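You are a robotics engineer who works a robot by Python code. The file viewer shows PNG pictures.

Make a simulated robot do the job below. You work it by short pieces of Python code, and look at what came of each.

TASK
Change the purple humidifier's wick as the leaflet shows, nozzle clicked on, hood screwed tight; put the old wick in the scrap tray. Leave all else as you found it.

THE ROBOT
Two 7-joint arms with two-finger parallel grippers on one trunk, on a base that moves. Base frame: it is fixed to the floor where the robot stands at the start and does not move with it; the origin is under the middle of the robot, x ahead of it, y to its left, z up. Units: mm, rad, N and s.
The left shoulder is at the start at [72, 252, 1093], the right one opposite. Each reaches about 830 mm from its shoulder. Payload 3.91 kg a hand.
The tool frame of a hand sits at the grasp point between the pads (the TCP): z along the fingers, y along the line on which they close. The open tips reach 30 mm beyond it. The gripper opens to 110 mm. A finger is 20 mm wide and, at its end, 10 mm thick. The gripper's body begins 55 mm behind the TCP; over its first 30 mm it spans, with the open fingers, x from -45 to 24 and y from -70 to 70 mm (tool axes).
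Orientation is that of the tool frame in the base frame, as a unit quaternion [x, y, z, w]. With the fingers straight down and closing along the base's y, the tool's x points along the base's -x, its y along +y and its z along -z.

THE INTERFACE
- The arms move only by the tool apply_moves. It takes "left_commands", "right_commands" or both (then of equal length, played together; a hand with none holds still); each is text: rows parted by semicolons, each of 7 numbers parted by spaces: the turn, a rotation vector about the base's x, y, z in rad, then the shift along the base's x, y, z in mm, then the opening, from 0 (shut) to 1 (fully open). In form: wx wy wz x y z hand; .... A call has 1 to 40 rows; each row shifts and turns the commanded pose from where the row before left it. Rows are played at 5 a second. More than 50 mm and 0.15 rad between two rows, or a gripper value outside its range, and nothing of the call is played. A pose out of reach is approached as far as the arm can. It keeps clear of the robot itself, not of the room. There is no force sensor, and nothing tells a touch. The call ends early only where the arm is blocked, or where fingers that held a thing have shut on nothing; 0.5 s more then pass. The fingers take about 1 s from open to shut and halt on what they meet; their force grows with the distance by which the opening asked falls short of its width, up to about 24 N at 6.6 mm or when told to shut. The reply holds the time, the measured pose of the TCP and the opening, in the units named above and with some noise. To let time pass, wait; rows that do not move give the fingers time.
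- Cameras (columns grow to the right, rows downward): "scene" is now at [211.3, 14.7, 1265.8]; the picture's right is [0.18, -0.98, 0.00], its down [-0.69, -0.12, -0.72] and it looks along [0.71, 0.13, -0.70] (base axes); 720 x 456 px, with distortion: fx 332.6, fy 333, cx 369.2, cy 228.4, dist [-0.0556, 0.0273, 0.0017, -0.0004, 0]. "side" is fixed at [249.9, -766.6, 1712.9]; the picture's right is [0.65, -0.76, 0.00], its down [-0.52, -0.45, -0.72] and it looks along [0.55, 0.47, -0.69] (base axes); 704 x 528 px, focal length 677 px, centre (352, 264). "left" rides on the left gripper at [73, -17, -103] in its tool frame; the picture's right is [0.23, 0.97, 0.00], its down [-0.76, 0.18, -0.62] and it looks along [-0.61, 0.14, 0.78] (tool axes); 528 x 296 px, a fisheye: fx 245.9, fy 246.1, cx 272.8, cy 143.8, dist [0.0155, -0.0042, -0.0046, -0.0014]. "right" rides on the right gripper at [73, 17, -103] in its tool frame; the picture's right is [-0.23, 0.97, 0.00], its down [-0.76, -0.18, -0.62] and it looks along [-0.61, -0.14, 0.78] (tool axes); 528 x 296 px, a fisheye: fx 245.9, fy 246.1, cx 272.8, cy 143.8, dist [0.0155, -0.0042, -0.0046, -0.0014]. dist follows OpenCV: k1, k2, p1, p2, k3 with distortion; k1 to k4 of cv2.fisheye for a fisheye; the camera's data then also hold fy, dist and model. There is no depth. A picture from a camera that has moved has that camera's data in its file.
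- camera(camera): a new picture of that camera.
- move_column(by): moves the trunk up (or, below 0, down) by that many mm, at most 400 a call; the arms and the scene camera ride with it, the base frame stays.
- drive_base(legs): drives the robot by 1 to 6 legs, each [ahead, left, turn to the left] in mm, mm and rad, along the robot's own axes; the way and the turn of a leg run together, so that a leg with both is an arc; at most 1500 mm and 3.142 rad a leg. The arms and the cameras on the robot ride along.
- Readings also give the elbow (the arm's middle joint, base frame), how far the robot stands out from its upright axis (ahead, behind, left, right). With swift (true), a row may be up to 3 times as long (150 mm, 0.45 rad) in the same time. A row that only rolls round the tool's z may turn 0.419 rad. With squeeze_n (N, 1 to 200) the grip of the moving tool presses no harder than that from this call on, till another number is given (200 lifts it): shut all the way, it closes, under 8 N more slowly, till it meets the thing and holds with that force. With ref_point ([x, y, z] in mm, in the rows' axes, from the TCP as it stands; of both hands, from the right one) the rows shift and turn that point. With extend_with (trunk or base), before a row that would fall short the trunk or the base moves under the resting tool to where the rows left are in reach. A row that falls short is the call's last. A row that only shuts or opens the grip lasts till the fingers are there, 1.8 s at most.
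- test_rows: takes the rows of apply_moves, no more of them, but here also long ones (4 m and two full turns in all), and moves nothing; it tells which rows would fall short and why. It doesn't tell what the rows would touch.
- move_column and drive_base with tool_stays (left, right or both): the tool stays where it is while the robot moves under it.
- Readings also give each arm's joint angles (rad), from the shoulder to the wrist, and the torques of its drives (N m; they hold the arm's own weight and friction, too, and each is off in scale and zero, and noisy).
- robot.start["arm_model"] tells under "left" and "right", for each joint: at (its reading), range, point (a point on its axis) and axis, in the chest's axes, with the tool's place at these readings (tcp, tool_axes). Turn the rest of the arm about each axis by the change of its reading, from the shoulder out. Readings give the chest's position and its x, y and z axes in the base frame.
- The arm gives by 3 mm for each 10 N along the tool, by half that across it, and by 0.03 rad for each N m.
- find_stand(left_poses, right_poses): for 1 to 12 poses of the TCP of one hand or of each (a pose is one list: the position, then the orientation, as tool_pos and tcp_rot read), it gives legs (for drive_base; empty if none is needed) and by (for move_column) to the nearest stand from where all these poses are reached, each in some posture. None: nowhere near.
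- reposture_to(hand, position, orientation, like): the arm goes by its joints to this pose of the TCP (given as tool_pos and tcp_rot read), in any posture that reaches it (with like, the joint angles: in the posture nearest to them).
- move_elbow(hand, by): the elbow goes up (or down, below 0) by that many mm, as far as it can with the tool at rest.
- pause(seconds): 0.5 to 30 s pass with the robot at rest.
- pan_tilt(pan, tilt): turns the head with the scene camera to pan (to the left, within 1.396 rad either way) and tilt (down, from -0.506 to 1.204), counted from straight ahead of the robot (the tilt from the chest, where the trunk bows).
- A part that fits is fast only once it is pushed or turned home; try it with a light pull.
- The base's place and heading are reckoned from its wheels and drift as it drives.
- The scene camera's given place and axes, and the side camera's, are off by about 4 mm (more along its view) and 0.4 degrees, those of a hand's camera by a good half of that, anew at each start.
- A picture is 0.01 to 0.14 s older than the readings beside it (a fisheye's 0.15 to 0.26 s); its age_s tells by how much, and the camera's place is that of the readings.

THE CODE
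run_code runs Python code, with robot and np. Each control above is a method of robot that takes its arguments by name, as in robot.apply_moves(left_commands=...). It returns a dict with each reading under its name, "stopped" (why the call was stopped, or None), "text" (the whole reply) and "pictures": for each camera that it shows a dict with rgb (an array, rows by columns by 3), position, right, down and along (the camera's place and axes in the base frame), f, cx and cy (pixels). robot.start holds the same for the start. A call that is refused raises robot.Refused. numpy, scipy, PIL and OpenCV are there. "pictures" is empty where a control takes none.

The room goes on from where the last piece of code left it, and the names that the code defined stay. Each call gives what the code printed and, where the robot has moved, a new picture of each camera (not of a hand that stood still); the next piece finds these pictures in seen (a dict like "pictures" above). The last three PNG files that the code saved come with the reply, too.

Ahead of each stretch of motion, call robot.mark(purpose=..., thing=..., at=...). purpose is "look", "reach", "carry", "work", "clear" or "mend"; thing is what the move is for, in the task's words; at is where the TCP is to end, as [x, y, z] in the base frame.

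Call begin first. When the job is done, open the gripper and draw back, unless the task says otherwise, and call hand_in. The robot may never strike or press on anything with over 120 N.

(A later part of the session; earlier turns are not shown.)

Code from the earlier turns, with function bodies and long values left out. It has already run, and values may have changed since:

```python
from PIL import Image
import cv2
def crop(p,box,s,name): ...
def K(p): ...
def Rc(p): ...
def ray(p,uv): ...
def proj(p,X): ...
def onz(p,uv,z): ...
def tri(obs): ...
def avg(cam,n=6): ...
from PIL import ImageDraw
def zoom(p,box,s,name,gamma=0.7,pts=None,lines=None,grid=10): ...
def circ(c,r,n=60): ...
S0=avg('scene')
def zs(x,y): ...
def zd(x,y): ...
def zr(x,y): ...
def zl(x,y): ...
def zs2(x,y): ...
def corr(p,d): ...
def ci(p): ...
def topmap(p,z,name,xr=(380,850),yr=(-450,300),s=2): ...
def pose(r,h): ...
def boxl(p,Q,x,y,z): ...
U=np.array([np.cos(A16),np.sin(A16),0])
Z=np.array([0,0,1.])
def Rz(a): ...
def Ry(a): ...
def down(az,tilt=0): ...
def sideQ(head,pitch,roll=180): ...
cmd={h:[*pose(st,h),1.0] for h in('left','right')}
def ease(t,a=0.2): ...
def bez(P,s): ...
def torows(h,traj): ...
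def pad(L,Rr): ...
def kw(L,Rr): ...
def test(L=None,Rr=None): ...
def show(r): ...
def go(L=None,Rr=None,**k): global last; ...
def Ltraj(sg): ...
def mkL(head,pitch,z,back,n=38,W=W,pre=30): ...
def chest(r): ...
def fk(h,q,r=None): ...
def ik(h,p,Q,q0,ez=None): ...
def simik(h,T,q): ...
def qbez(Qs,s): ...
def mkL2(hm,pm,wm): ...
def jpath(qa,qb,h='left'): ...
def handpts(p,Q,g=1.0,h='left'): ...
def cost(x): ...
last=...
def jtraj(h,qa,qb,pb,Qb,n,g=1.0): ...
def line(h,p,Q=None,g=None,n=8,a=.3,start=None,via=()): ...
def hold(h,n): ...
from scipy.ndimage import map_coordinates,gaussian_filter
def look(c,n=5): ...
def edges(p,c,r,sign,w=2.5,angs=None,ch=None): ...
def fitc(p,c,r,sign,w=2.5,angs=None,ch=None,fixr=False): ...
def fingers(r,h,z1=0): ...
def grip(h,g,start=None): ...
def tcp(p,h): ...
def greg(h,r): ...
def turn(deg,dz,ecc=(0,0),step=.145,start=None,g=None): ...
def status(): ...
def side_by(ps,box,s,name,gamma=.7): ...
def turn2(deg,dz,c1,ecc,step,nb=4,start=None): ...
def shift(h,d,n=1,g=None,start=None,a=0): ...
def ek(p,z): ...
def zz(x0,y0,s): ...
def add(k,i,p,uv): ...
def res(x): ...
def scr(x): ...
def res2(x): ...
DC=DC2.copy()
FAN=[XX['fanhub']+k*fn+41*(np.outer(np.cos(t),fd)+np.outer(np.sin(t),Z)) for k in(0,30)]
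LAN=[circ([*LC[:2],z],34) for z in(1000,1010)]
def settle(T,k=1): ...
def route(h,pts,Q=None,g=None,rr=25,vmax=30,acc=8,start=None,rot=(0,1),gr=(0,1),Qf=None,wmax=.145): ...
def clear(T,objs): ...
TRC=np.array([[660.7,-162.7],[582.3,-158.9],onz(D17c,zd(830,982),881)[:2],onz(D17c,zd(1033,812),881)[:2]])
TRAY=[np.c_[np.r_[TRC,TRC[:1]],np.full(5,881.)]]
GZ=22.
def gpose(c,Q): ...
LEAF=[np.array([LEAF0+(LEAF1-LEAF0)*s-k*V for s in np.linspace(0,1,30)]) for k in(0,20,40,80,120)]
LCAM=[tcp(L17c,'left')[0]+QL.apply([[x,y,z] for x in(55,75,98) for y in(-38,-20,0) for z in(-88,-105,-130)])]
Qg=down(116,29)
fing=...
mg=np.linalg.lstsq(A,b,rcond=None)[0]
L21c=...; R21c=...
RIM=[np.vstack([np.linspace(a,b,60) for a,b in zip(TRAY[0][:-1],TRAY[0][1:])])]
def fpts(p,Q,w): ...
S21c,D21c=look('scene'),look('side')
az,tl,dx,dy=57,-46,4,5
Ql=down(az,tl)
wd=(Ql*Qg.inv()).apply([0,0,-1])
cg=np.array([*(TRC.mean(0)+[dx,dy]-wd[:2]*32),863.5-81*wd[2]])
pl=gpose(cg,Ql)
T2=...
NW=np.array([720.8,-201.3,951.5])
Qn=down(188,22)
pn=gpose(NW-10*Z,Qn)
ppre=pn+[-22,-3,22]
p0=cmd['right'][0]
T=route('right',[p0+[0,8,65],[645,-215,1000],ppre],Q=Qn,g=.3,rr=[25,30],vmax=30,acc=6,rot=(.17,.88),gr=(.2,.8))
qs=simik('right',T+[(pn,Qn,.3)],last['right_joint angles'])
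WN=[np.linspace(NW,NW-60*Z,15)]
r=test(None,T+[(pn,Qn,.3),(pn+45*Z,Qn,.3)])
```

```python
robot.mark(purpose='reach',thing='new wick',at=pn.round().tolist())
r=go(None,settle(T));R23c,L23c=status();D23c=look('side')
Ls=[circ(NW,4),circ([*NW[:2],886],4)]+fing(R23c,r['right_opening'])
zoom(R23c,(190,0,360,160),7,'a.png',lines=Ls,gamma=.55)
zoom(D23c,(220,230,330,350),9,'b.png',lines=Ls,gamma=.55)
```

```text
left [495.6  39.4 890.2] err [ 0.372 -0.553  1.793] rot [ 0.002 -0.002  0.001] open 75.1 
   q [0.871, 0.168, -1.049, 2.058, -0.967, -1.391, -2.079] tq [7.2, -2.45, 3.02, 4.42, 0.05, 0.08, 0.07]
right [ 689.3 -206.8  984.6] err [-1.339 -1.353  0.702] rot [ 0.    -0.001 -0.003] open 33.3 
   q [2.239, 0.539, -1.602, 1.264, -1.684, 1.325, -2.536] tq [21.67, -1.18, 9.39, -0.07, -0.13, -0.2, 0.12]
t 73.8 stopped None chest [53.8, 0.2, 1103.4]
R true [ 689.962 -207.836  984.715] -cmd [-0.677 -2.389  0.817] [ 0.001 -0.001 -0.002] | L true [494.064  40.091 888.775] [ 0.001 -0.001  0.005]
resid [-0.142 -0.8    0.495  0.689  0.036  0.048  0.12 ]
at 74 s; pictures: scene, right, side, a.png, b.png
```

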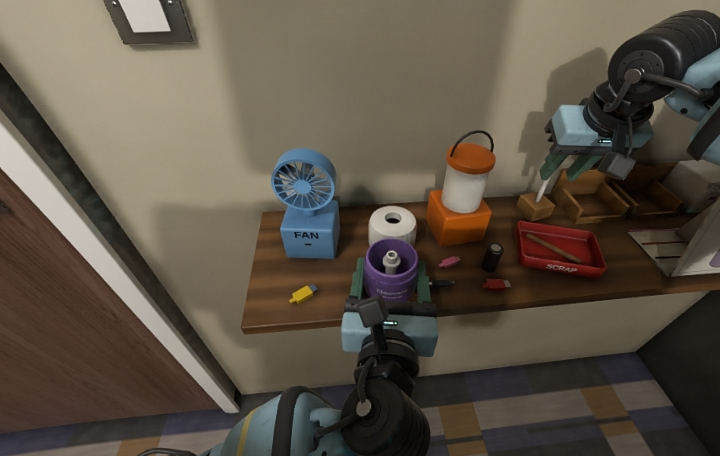

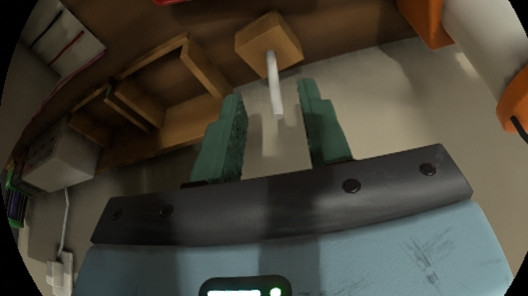

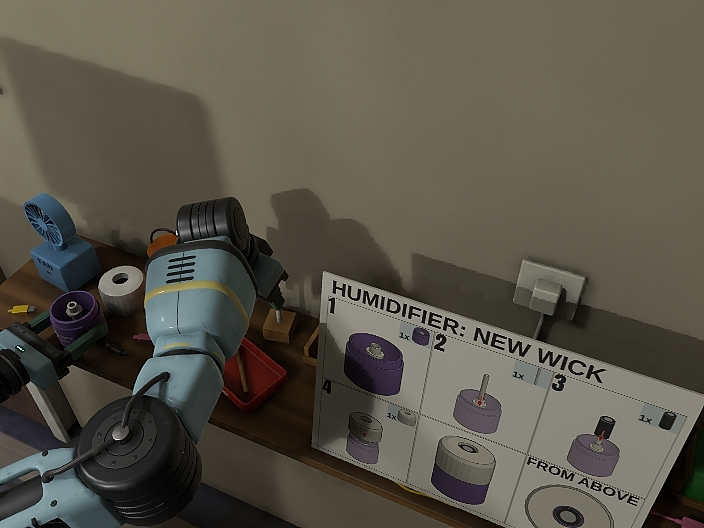

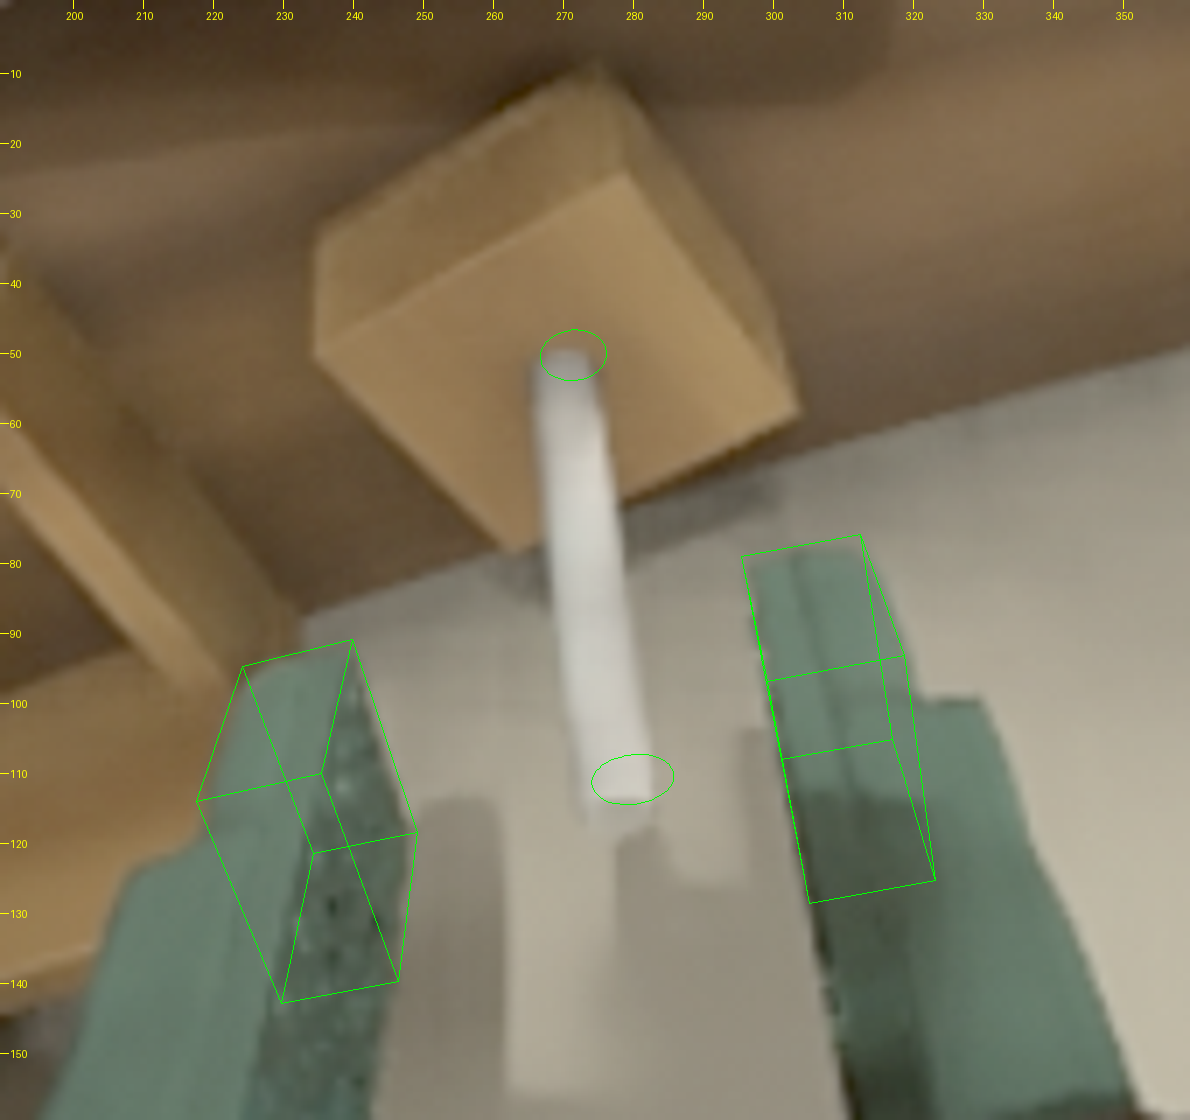

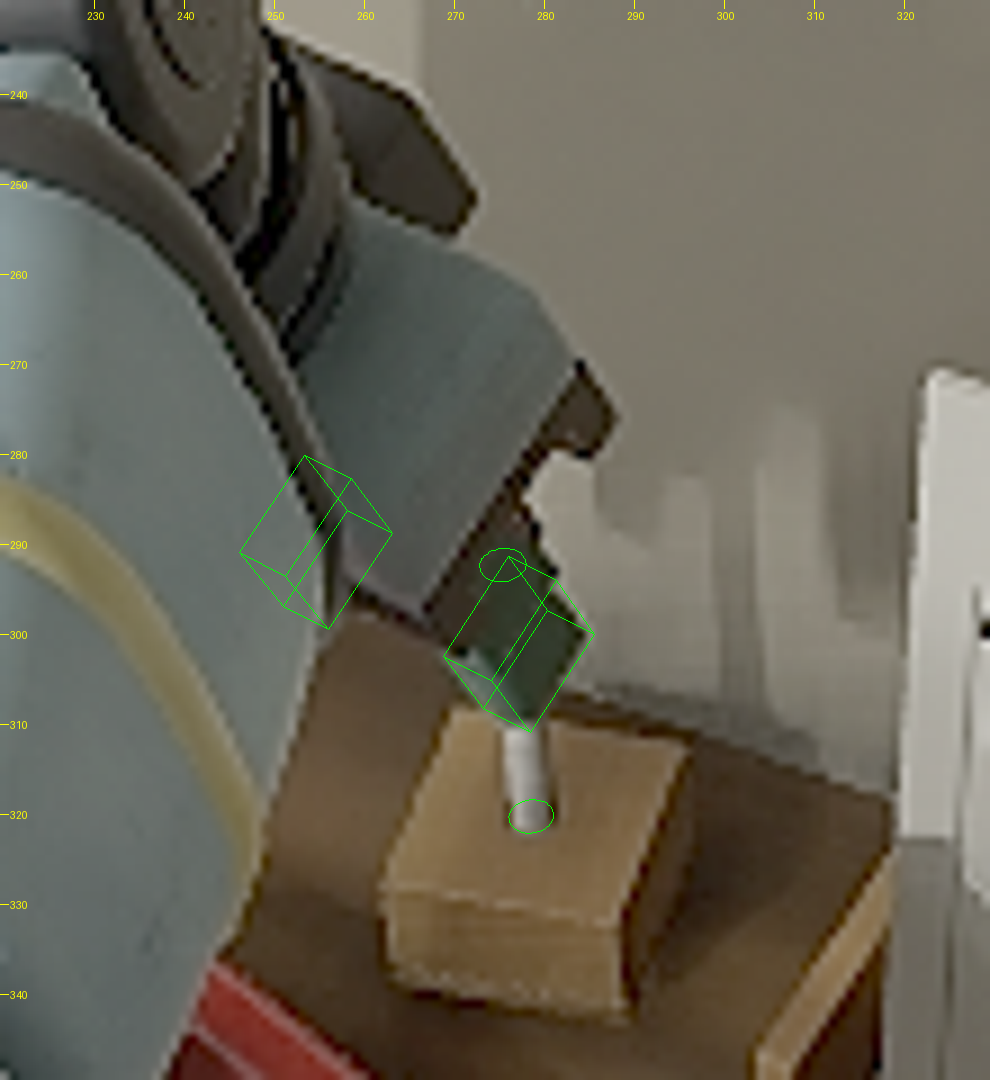

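```python
r=go(None,settle(route('right',[pn+[1.3,1.0,1.0]],g=.2,acc=5)));R24c,L24c=status();D24c=look('side')
Ls=[circ(NW,4),circ([*NW[:2],886],4)]+fing(R24c,r['right_opening'])
P_,Q_=tcp(R24c,'right');G_=P_+Q_.apply([0,0,GZ]);Ls+=[np.linspace(G_+10*Z,G_-60*Z,10)]
zoom(R24c,(190,0,360,160),7,'a.png',lines=Ls,gamma=.55)
zoom(D24c,(220,230,330,350),9,'b.png',lines=Ls,gamma=.55)
```

```text
left [495.6  39.4 890.2] err [ 0.372 -0.553  1.793] rot [ 0.002 -0.002  0.001] open 75.1 
   q [0.871, 0.168, -1.049, 2.058, -0.967, -1.391, -2.079] tq [7.12, -2.64, 2.86, 4.45, -0.07, 0.1, 0.1]
right [ 713.1 -202.1  961.3] err [-0.839 -0.653 -1.598] rot [ 0.    -0.001 -0.003] open 21.4 
   q [2.196, 0.469, -1.606, 1.126, -1.691, 1.283, -2.599] tq [22.03, -1.83, 9.38, 0.21, 0.02, -0.2, 0.08]
t 75.3 stopped None chest [53.8, 0.2, 1103.4]
R true [ 713.439 -203.01   964.036] -cmd [-0.5   -1.563  1.138] [ 0.    -0.002 -0.001] | L true [494.072  40.082 888.786] [ 0.001 -0.001  0.004]
resid [-0.657 -1.628  0.959  0.774  0.169  0.057  0.08 ]
at 75 s; pictures: scene, right, side, a.png, b.png
```

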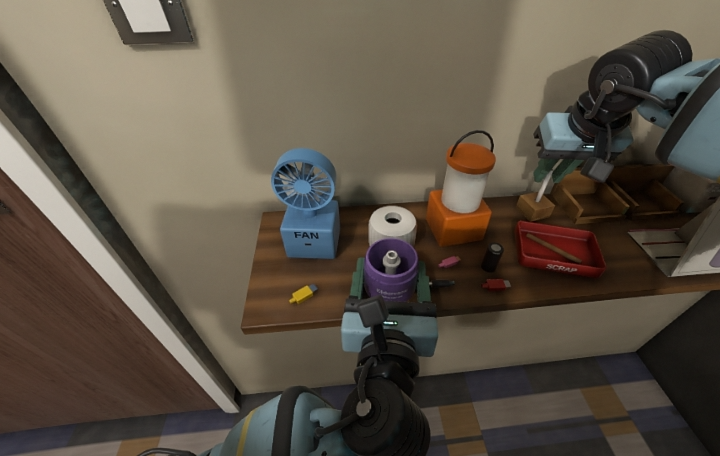

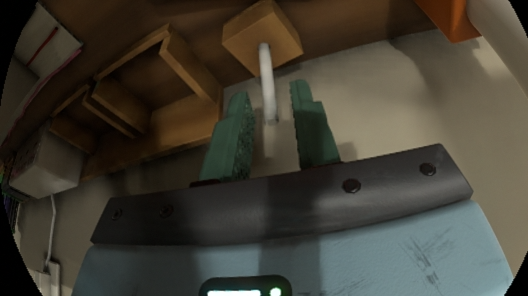

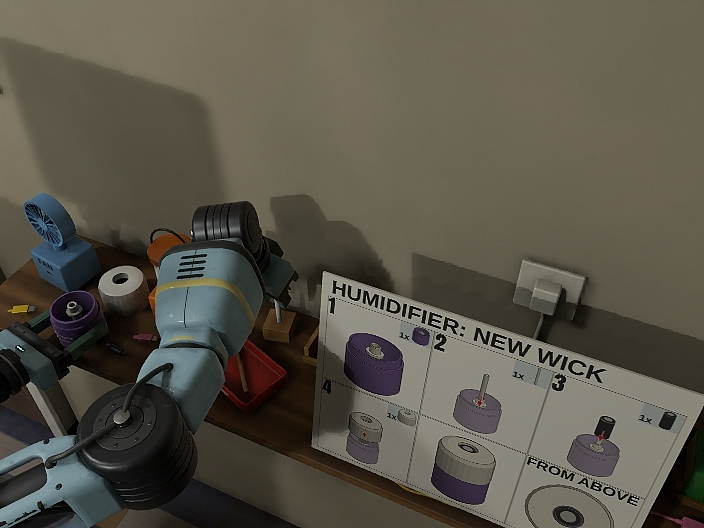

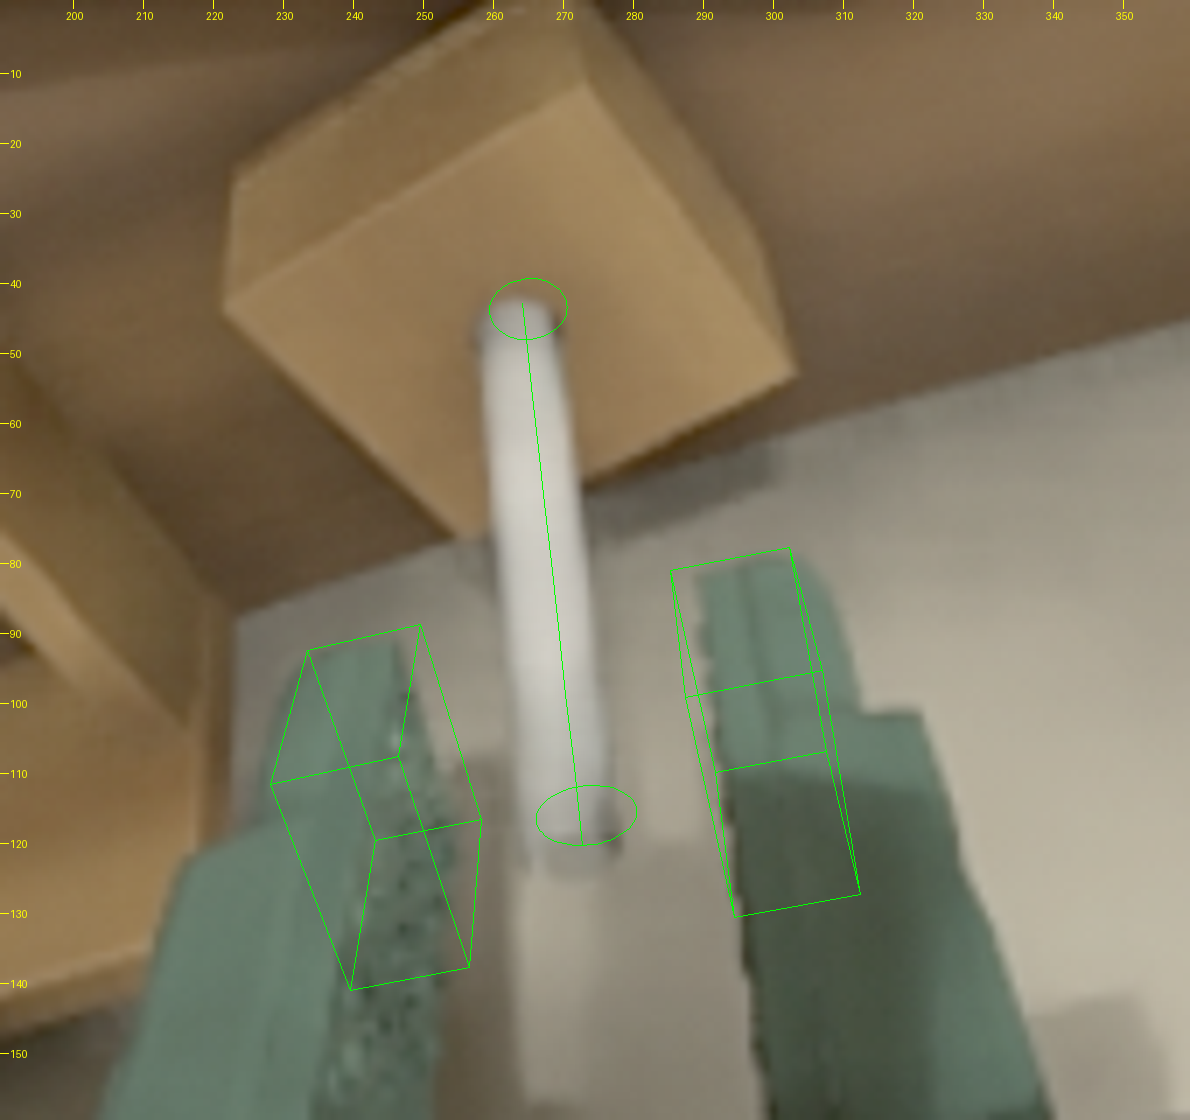

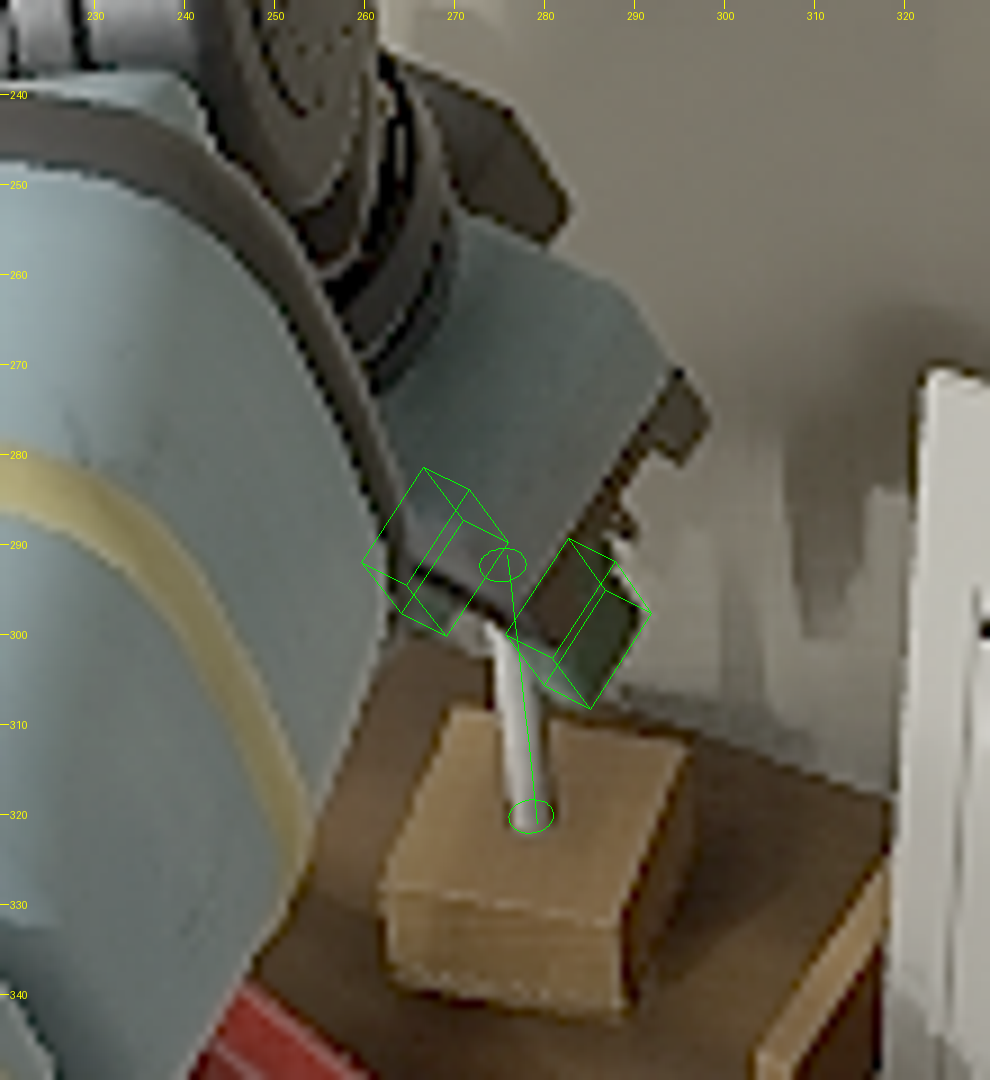

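```python
T=shift('right',[0,-.7,0],g=.17);T+=grip('right',0,T[-1])
r=go(None,settle(T,2),squeeze_n=12);R25c=look('right')
Qi=down(116,22);pi_=gpose([506.9,40.0,1015],Qi);p0=cmd['right'][0]
T=route('right',[p0+[0,0,65],[570,-160,1045],[505,-40,1048],pi_],Q=Qi,rr=[28,70,50],vmax=32,acc=4,rot=(.25,.9))
print(len(T),clear(T,(LAN,LEAF,FAN,LCAM)));rt=test(None,T)
if 4<r['right_opening']<9.5 and 'every row is in reach' in rt['text']:
    robot.mark(purpose='carry',thing='new wick',at=pi_.round().tolist())
    r=go(None,settle(T,2));R26c,L26c=status()
    side_by([L21c,L26c],(260,0,350,100),8,'a.png');side_by([R21c,R25c,R26c],(230,0,300,130),7,'b.png')
```

```text
left [495.6  39.4 890.2] err [ 0.372 -0.553  1.793] rot [ 0.004 -0.003  0.003] open 75.1 
   q [0.871, 0.168, -1.049, 2.058, -0.967, -1.389, -2.079] tq [7.12, -2.58, 2.9, 4.43, -0.02, 0.02, 0.1]
right [ 711.7 -201.7  965. ] err [-2.239  0.447  2.102] rot [ 0.001 -0.003  0.001] open 7.3 
   q [2.197, 0.471, -1.604, 1.127, -1.691, 1.283, -2.601] tq [21.38, -0.56, 8.85, 0.05, 0.03, -0.08, 0.18]
t 77.3 stopped None chest [53.7, 0.2, 1103.4]
23 [ 59. 103.  70.  77.]
every row is in reach
left [495.7  39.3 890.2] err [ 0.472 -0.653  1.793] rot [ 0.004 -0.003  0.003] open 75.1 
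   q [0.874, 0.168, -1.047, 2.061, -0.965, -1.391, -2.082] tq [7.08, -2.57, 2.93, 4.49, -0.04, 0.03, 0.05]
right [ 502.7   46.6 1036.6] err [-0.587 -0.807  1.202] rot [0.001 0.001 0.001] open 7.3 
   q [2.525, -0.124, -1.747, 1.262, -1.347, 1.785, -0.714] tq [18.55, 3.58, 8.76, -2.43, -0.04, 0.4, 0.08]
t 82.4 stopped None chest [55.0, -0.1, 1102.2]
R true [ 502.295   45.755 1036.012] -cmd [-0.992 -1.652  0.614] [0.004 0.001 0.001] | L true [494.091  40.061 888.711] [ 0.001 -0.001  0.004]
resid [ 0.636 -0.866  1.228  1.097  0.152  0.177  0.08 ]
at 82 s; pictures: scene, right, side, a.png, b.png
```

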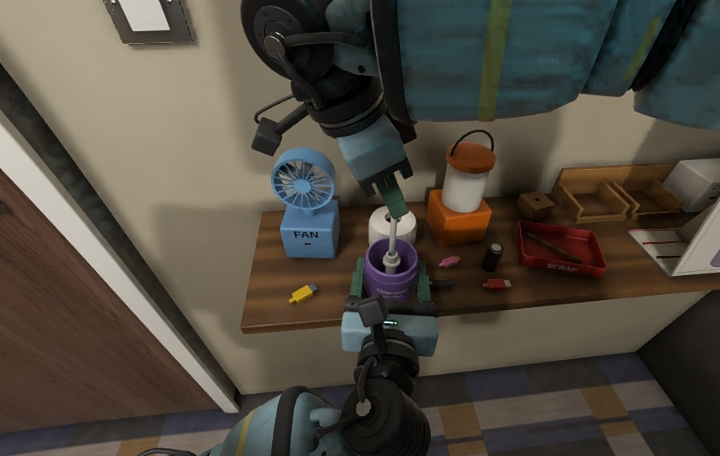

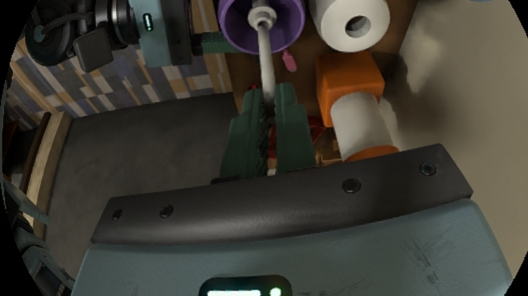

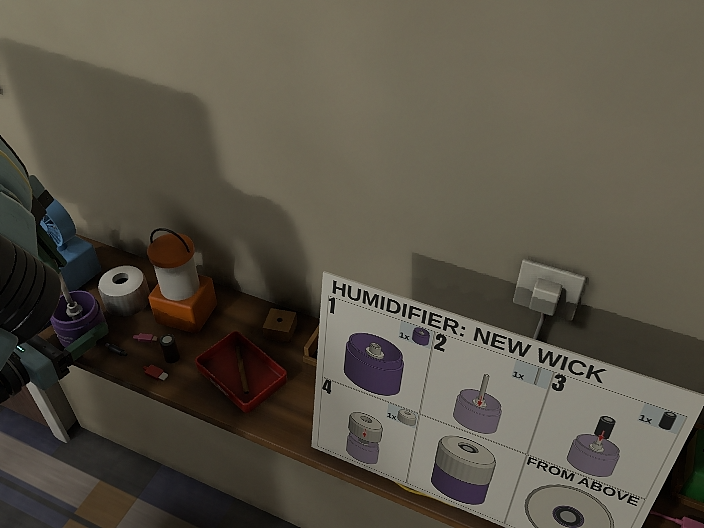

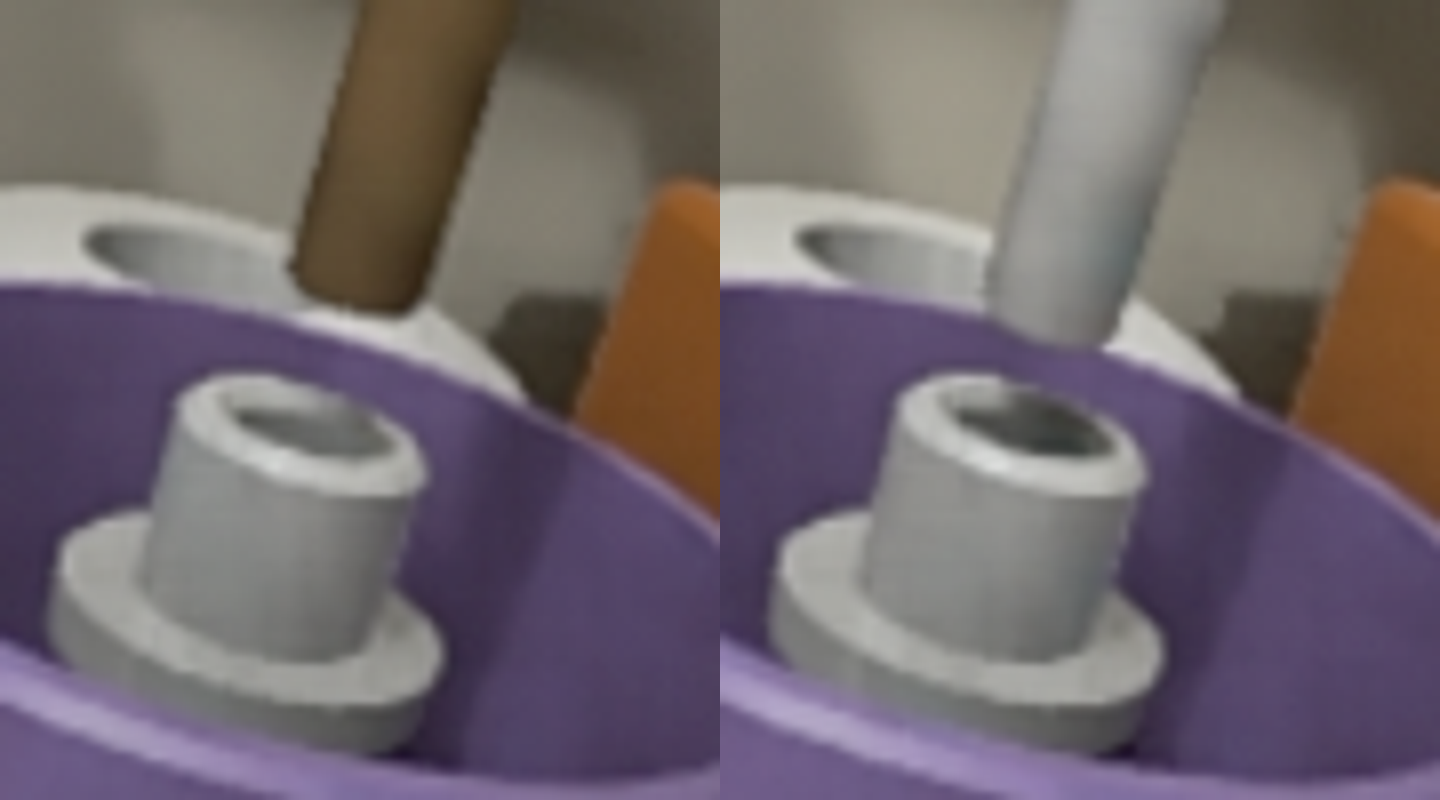

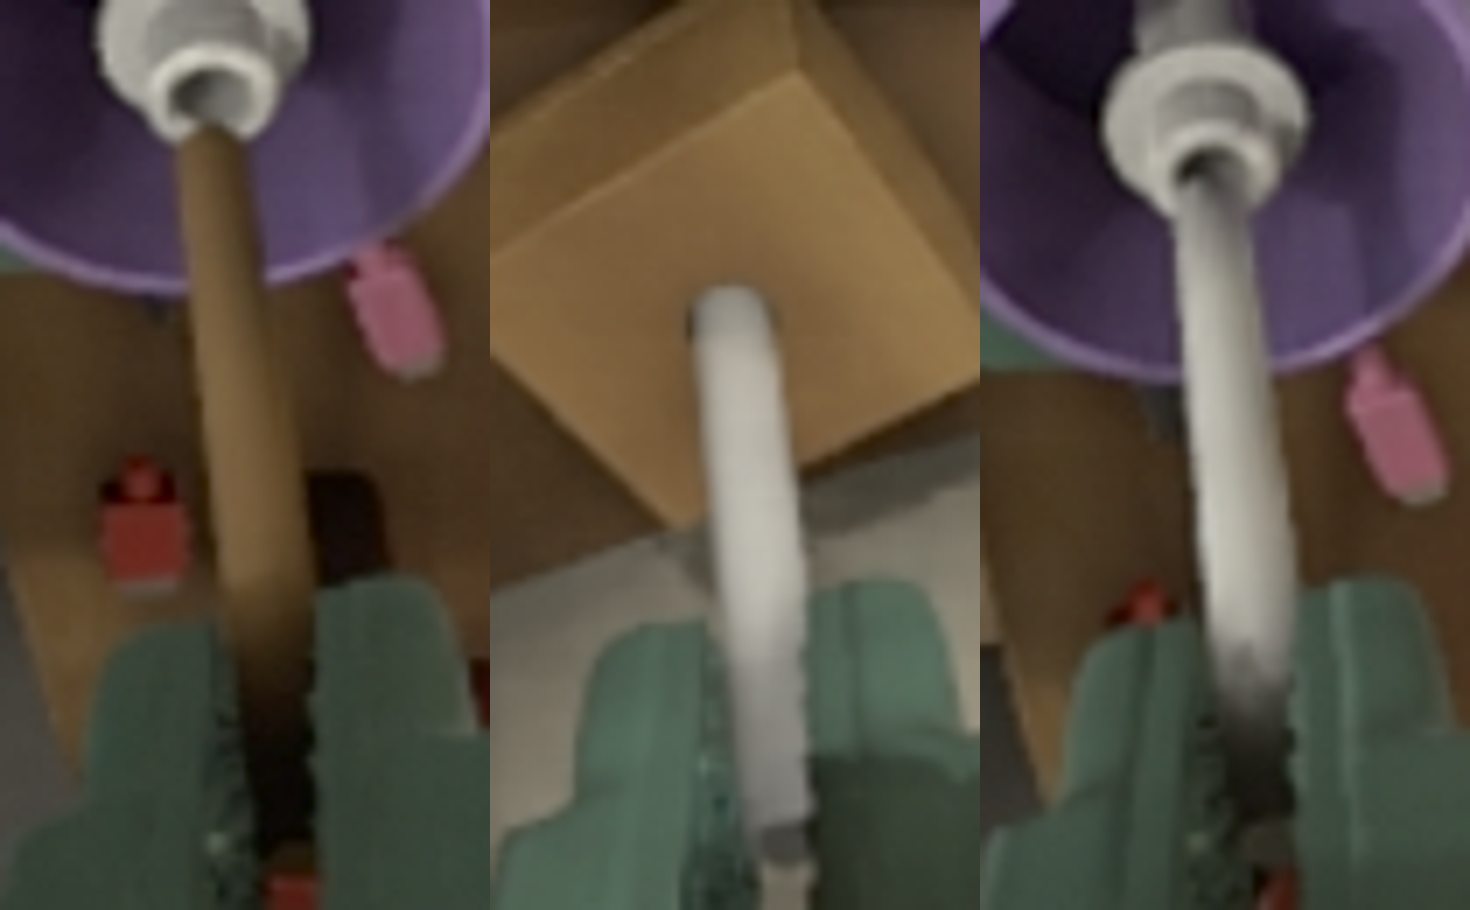

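```python
def rect(p,c,z0,z1,w=16,s=14,gamma=.6):
    d=np.r_[c[:2]-p['position'][:2],0];d/=np.linalg.norm(d);e=np.array([d[1],-d[0],0])
    a=np.arange(-w,w+1e-6,1/s);zs_=np.arange(z1,z0,-1/s);Aa,Zz=np.meshgrid(a,zs_)
    X=np.r_[c[:2],0]+Aa[...,None]*e+Zz[...,None]*Z;uv=proj(p,X.reshape(-1,3)).astype(np.float32)
    im=cv2.remap((255*(p['rgb']/255.)**gamma).astype(np.float32),uv[:,0].reshape(Aa.shape),uv[:,1].reshape(Aa.shape),cv2.INTER_CUBIC)
    return im,a,zs_,e
def sil(rc,z,r,c=0,tol=1.6,dz=1.2):
    im,a,zs_,e=rc;row=im[np.abs(zs_-z)<dz].mean(0);g=np.linalg.norm(np.gradient(gaussian_filter(row,(2,0)),axis=0),axis=1)
    o=[a[np.argmax(g*(np.abs(a-c-s*r)<tol))] for s in(-1,1)];return round((o[0]+o[1])/2,2),round((o[1]-o[0])/2,2)
def showrect(rcs,name):
    ims=[]
    for im,a,zs_,e in rcs:
        I=Image.fromarray(np.clip(im,0,255).astype(np.uint8));d=ImageDraw.Draw(I);s=1/(a[1]-a[0])
        d.line([I.width/2,0,I.width/2,I.height],fill=(0,255,0))
        for z in range(int(zs_[-1])//10*10+10,int(zs_[0]),10): d.text((0,(zs_[0]-z)*s-5),'-%d'%z,fill='yellow')
        ims.append(np.array(I))
    Image.fromarray(np.hstack(ims)).save(name)
R26c,L26c=look('right',8),look('left',8)
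cL=onz(L26c,np.array([297.3,53.4]),927);cR=onz(R26c,zz(230,0,7)(1211-980,172),927);print(cL,cR)
rl,rr_=rect(L26c,cL,905,985),rect(R26c,cR,905,985);showrect([rl,rr_],'a.png')
print(rl[3],rr_[3])
print('L socket',[sil(rl,z,7.4) for z in(921,923,925)],[sil(rl,z,12) for z in(912,913.5)],'wick',[sil(rl,z,4) for z in(937,940,943,946,950)])
print('R socket',[sil(rr_,z,7.4) for z in(926,)],[sil(rr_,z,12) for z in(912,913.5)],'wick',[sil(rr_,z,4) for z in(938,941,945,950,960,970,980)])
```

```text
[506.687  41.382 927.   ] [506.688  37.432 927.   ]
[-0.061 -0.998  0.   ] [-0.951 -0.308  0.   ]
L socket [(np.float64(0.25), np.float64(7.61)), (np.float64(0.21), np.float64(7.57)), (np.float64(0.11), np.float64(7.46))] [(np.float64(-0.39), np.float64(11.46)), (np.float64(0.11), np.float64(11.89))] wick [(np.float64(-0.61), np.float64(4.04)), (np.float64(-0.61), np.float64(4.11)), (np.float64(-0.57), np.float64(4.07)), (np.float64(-0.07), np.float64(3.71)), (np.float64(-0.54), np.float64(3.46))]
R socket [(np.float64(0.36), np.float64(8.29))] [(np.float64(-0.04), np.float64(12.54)), (np.float64(0.04), np.float64(12.46))] wick [(np.float64(0.71), np.float64(4.29)), (np.float64(0.61), np.float64(4.18)), (np.float64(0.64), np.float64(4.21)), (np.float64(0.79), np.float64(4.14)), (np.float64(0.75), np.float64(4.11)), (np.float64(0.89), np.float64(4.25)), (np.float64(0.61), np.float64(4.39))]
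at 82 s; pictures: a.png
```

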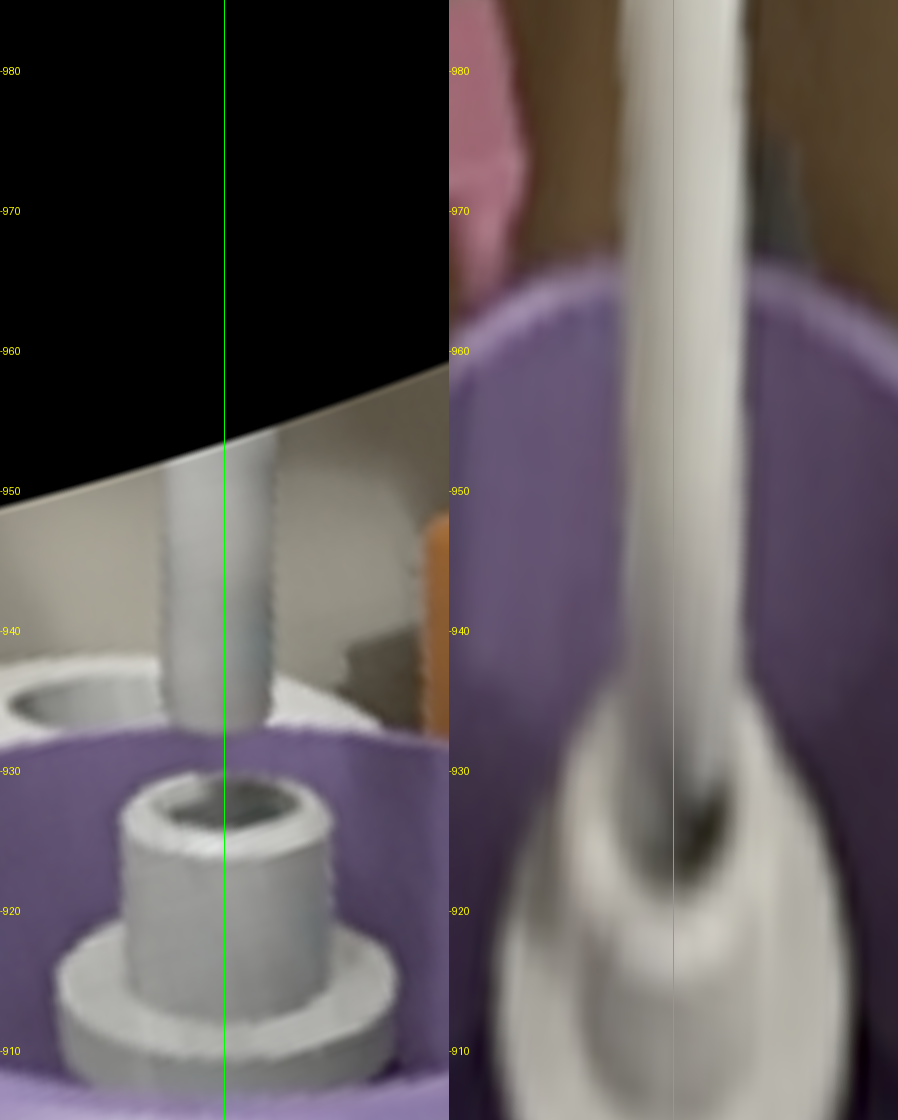

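```python
def sil(rc,z,r,c=0,tol=1.6,dz=1.2):
    im,a,zs_,e=rc;row=im[np.abs(zs_-z)<dz].mean(0);g=np.linalg.norm(np.gradient(gaussian_filter(row,(2,0)),axis=0),axis=1)
    o=[a[np.argmax(g*(np.abs(a-c-s*r)<tol))] for s in(-1,1)];return round(float(o[0]+o[1])/2,2),round(float(o[1]-o[0])/2,2)
def aim(rad_=4,zL=(936,939,942),zR=(941,950,960),top=975):
    global Rq,Lq,rl,rr_
    Rq,Lq=look('right',6),look('left',6)
    cL=onz(Lq,np.array([297.6,53.5]),927)
    rl,rr_=rect(Lq,cL,905,top),rect(Rq,cR,905,top);showrect([rl,rr_],'a.png')
    print('L socket',[sil(rl,z,7.5) for z in(921,923)],'part',[sil(rl,z,rad_) for z in zL])
    print('R flange',[sil(rr_,z,12.3,tol=2.5) for z in(912,913.5,915)],'part',[sil(rr_,z,rad_,tol=2.5) for z in zR])
    print('resid',last['right_joint torques']-greg('right',last)@mg)
robot.mark(purpose='carry',thing='new wick',at=[504,47,965])
r=go(None,settle(shift('right',[.75,-.85,-4.5],n=2),2));aim()
```

```text
left [495.7  39.3 890.2] err [ 0.472 -0.653  1.793] rot [ 0.004 -0.003  0.003] open 75.1 
   q [0.874, 0.168, -1.047, 2.061, -0.965, -1.391, -2.082] tq [7.31, -2.8, 3.29, 4.44, 0.01, -0.02, 0.01]
right [ 503.1   46.3 1033.6] err [-0.937 -0.257  2.702] rot [ 0.002 -0.004  0.003] open 7.3 
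   q [2.52, -0.124, -1.751, 1.264, -1.351, 1.78, -0.712] tq [18.38, 3.12, 8.54, -2.84, -0.05, 0.28, 0.1]
t 83.3 stopped None chest [55.0, -0.1, 1102.2]
L socket [(0.11, 7.61), (0.07, 7.57)] part [(-0.89, 4.04), (-0.89, 4.11), (-0.46, 3.61)]
R flange [(0.14, 12.0), (-0.21, 12.36), (-0.11, 12.25)] part [(0.32, 4.18), (0.5, 4.07), (0.54, 4.11)]
resid [ 0.432 -1.276  0.993  0.666  0.142  0.056  0.1  ]
at 83 s; pictures: scene, right, side, a.png
```

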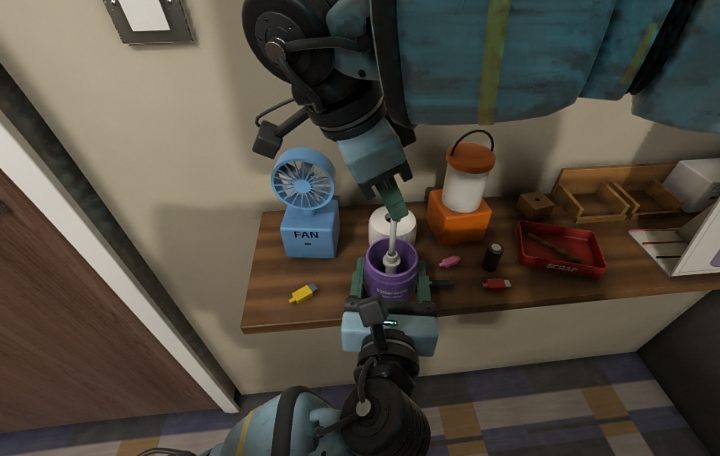

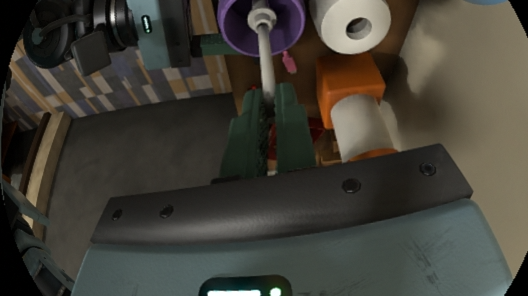

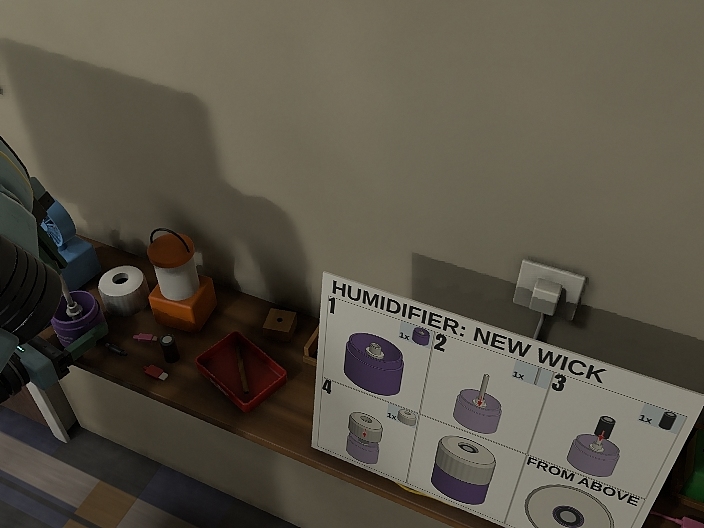

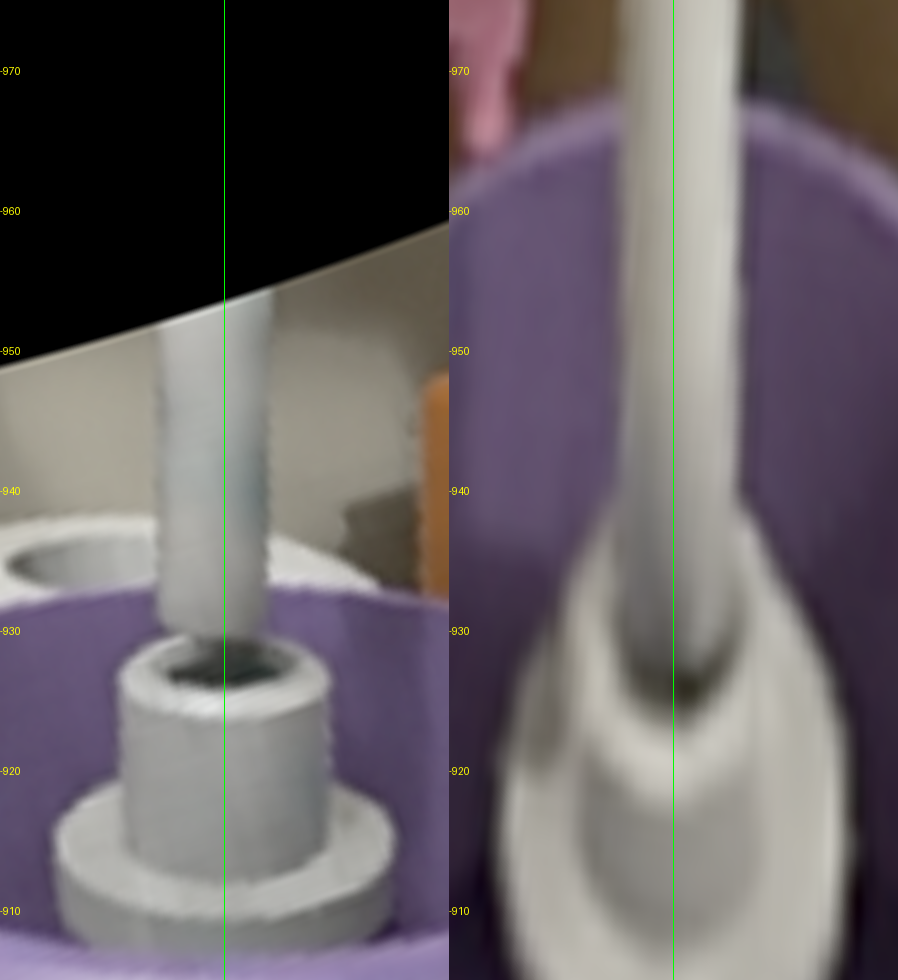

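```python
T=shift('right',[.5,-.7,-2]);T+=shift('right',[0,0,-11],n=3,start=T[-1])
r=go(None,settle(T,1));aim()
side_by([R26c,Rq],(230,0,300,130),7,'b.png')
```

```text
left [495.7  39.3 890.2] err [ 0.472 -0.653  1.793] rot [ 0.004 -0.004  0.003] open 75.1 
   q [0.874, 0.168, -1.047, 2.061, -0.965, -1.391, -2.082] tq [7.37, -3.1, 3.15, 4.15, -0.12, -0.04, 0.09]
right [ 503.3   45.4 1018.6] err [-1.237 -0.457  0.702] rot [0.004 0.002 0.001] open 7.3 
   q [2.499, -0.117, -1.763, 1.283, -1.363, 1.761, -0.702] tq [17.87, 4.0, 8.28, -2.43, -0.3, 0.52, 0.17]
t 84.4 stopped None chest [55.0, -0.1, 1102.2]
L socket [(0.11, 7.61), (0.07, 7.57)] part [(0.18, 3.96), (0.64, 3.64), (0.68, 3.68)]
R flange [(-1.25, 12.18), (-1.18, 12.11), (-1.46, 12.46)] part [(-1.43, 4.0), (-1.43, 4.0), (-1.04, 3.54)]
resid [-0.187 -0.145  0.624  0.961 -0.113  0.294  0.17 ]
at 84 s; pictures: scene, right, side, a.png, b.png
```

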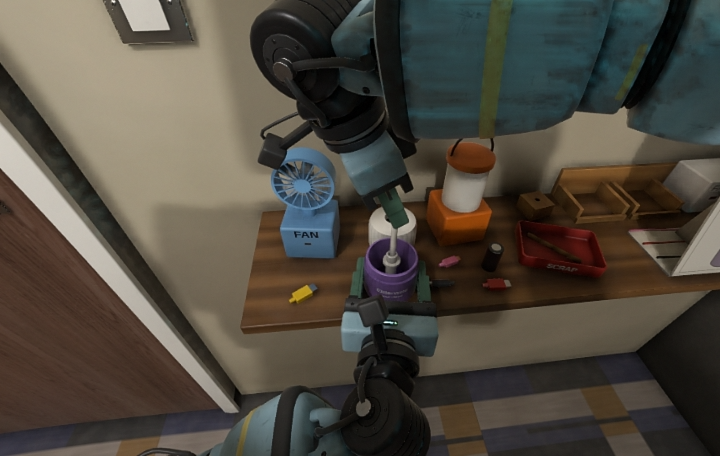

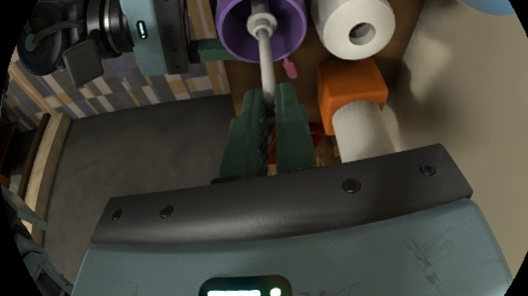

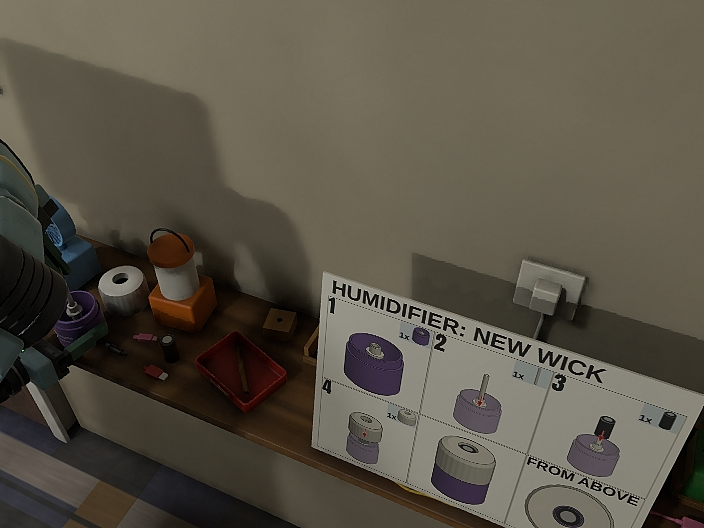

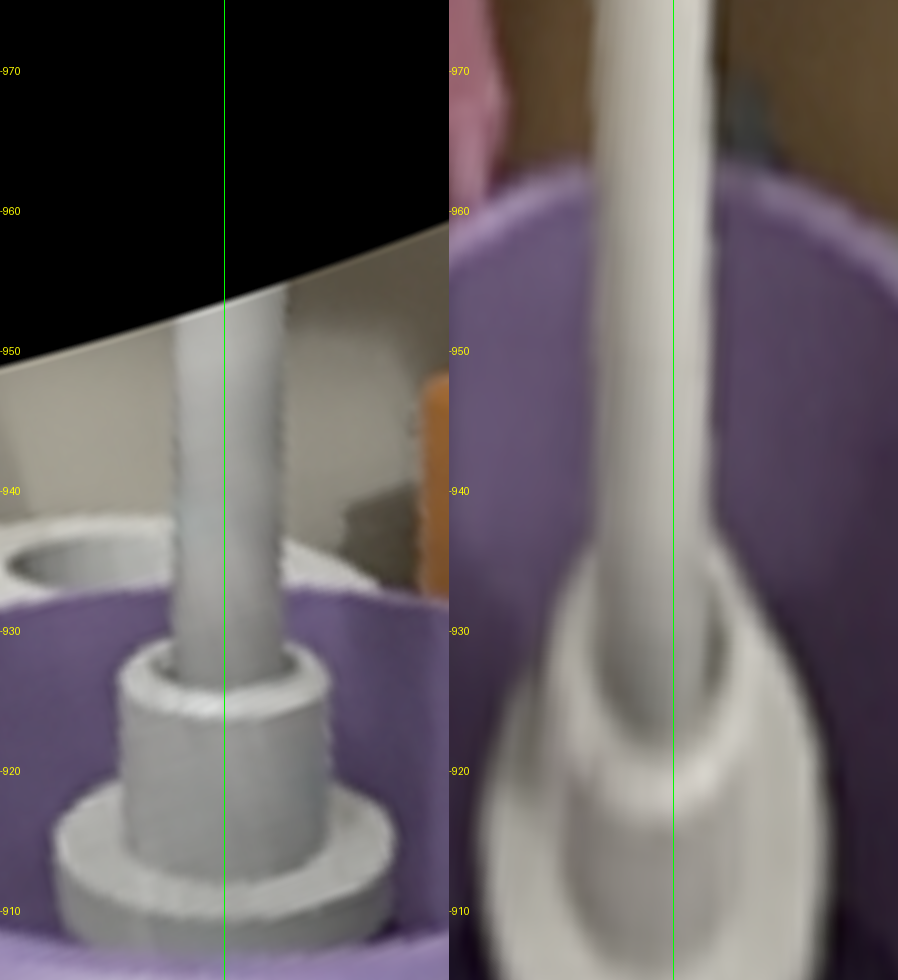

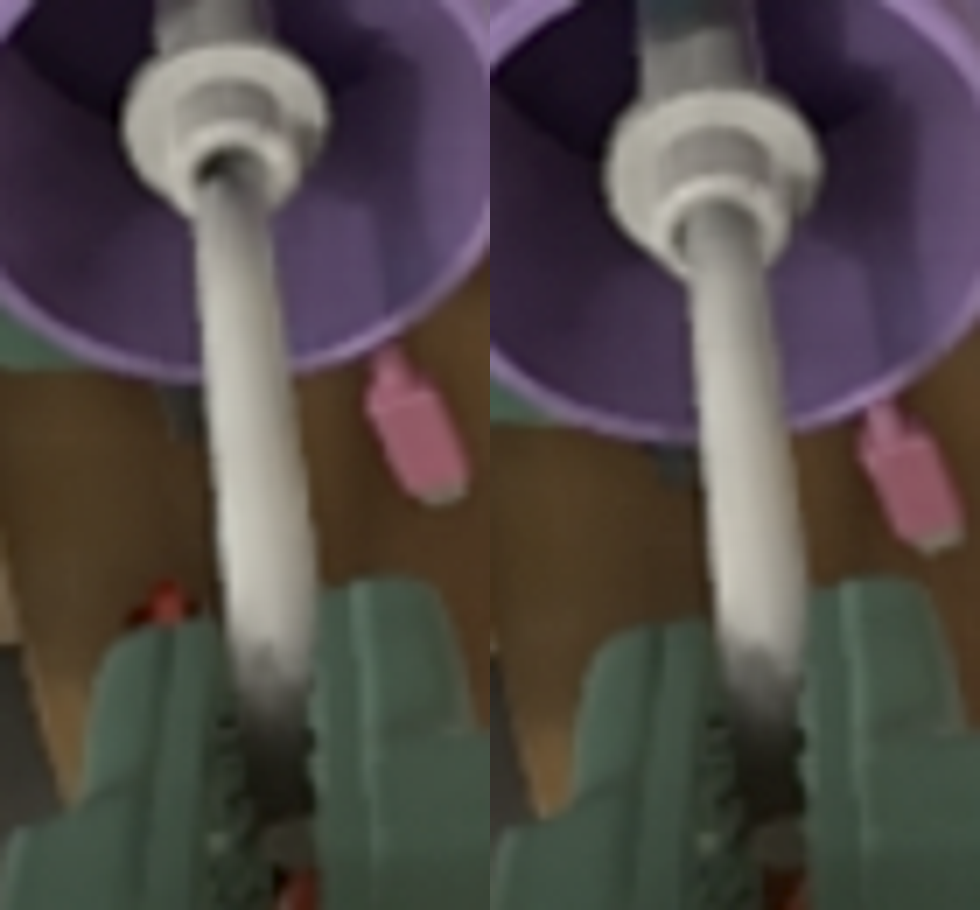

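```python
Rprev=Rq
robot.mark(purpose='work',thing='new wick',at=[504,46,963])
r=go(None,settle(route('right',[cmd['right'][0]+[-.2,.2,-55.5]],vmax=10,acc=3)));aim()
side_by([Rprev,Rq],(230,0,300,130),7,'b.png')
```

```text
left [495.7  39.2 890.2] err [ 0.472 -0.753  1.793] rot [ 0.003 -0.005  0.001] open 75.1 
   q [0.874, 0.168, -1.047, 2.059, -0.965, -1.391, -2.082] tq [7.02, -2.89, 3.07, 4.71, -0.14, -0.06, 0.06]
right [503.2  46.5 965.7] err [-1.137  0.443  3.302] rot [-0.004 -0.003 -0.   ] open 7.3 
   q [2.417, -0.126, -1.819, 1.318, -1.422, 1.693, -0.649] tq [16.31, 1.55, 7.46, -2.52, -0.02, 0.04, 0.08]
t 86.5 stopped None chest [54.7, -0.2, 1102.3]
L socket [(0.07, 7.57), (0.07, 7.57)] part [(0.5, 5.07), (-0.07, 5.5), (-0.61, 3.54)]
R flange [(-1.18, 11.96), (-1.25, 12.11), (-1.14, 12.07)] part [(1.14, 4.57), (0.57, 3.57), (-0.64, 2.21)]
resid [-1.98  -1.815 -0.41   0.449  0.161 -0.2    0.08 ]
at 87 s; pictures: scene, right, side, a.png, b.png
```

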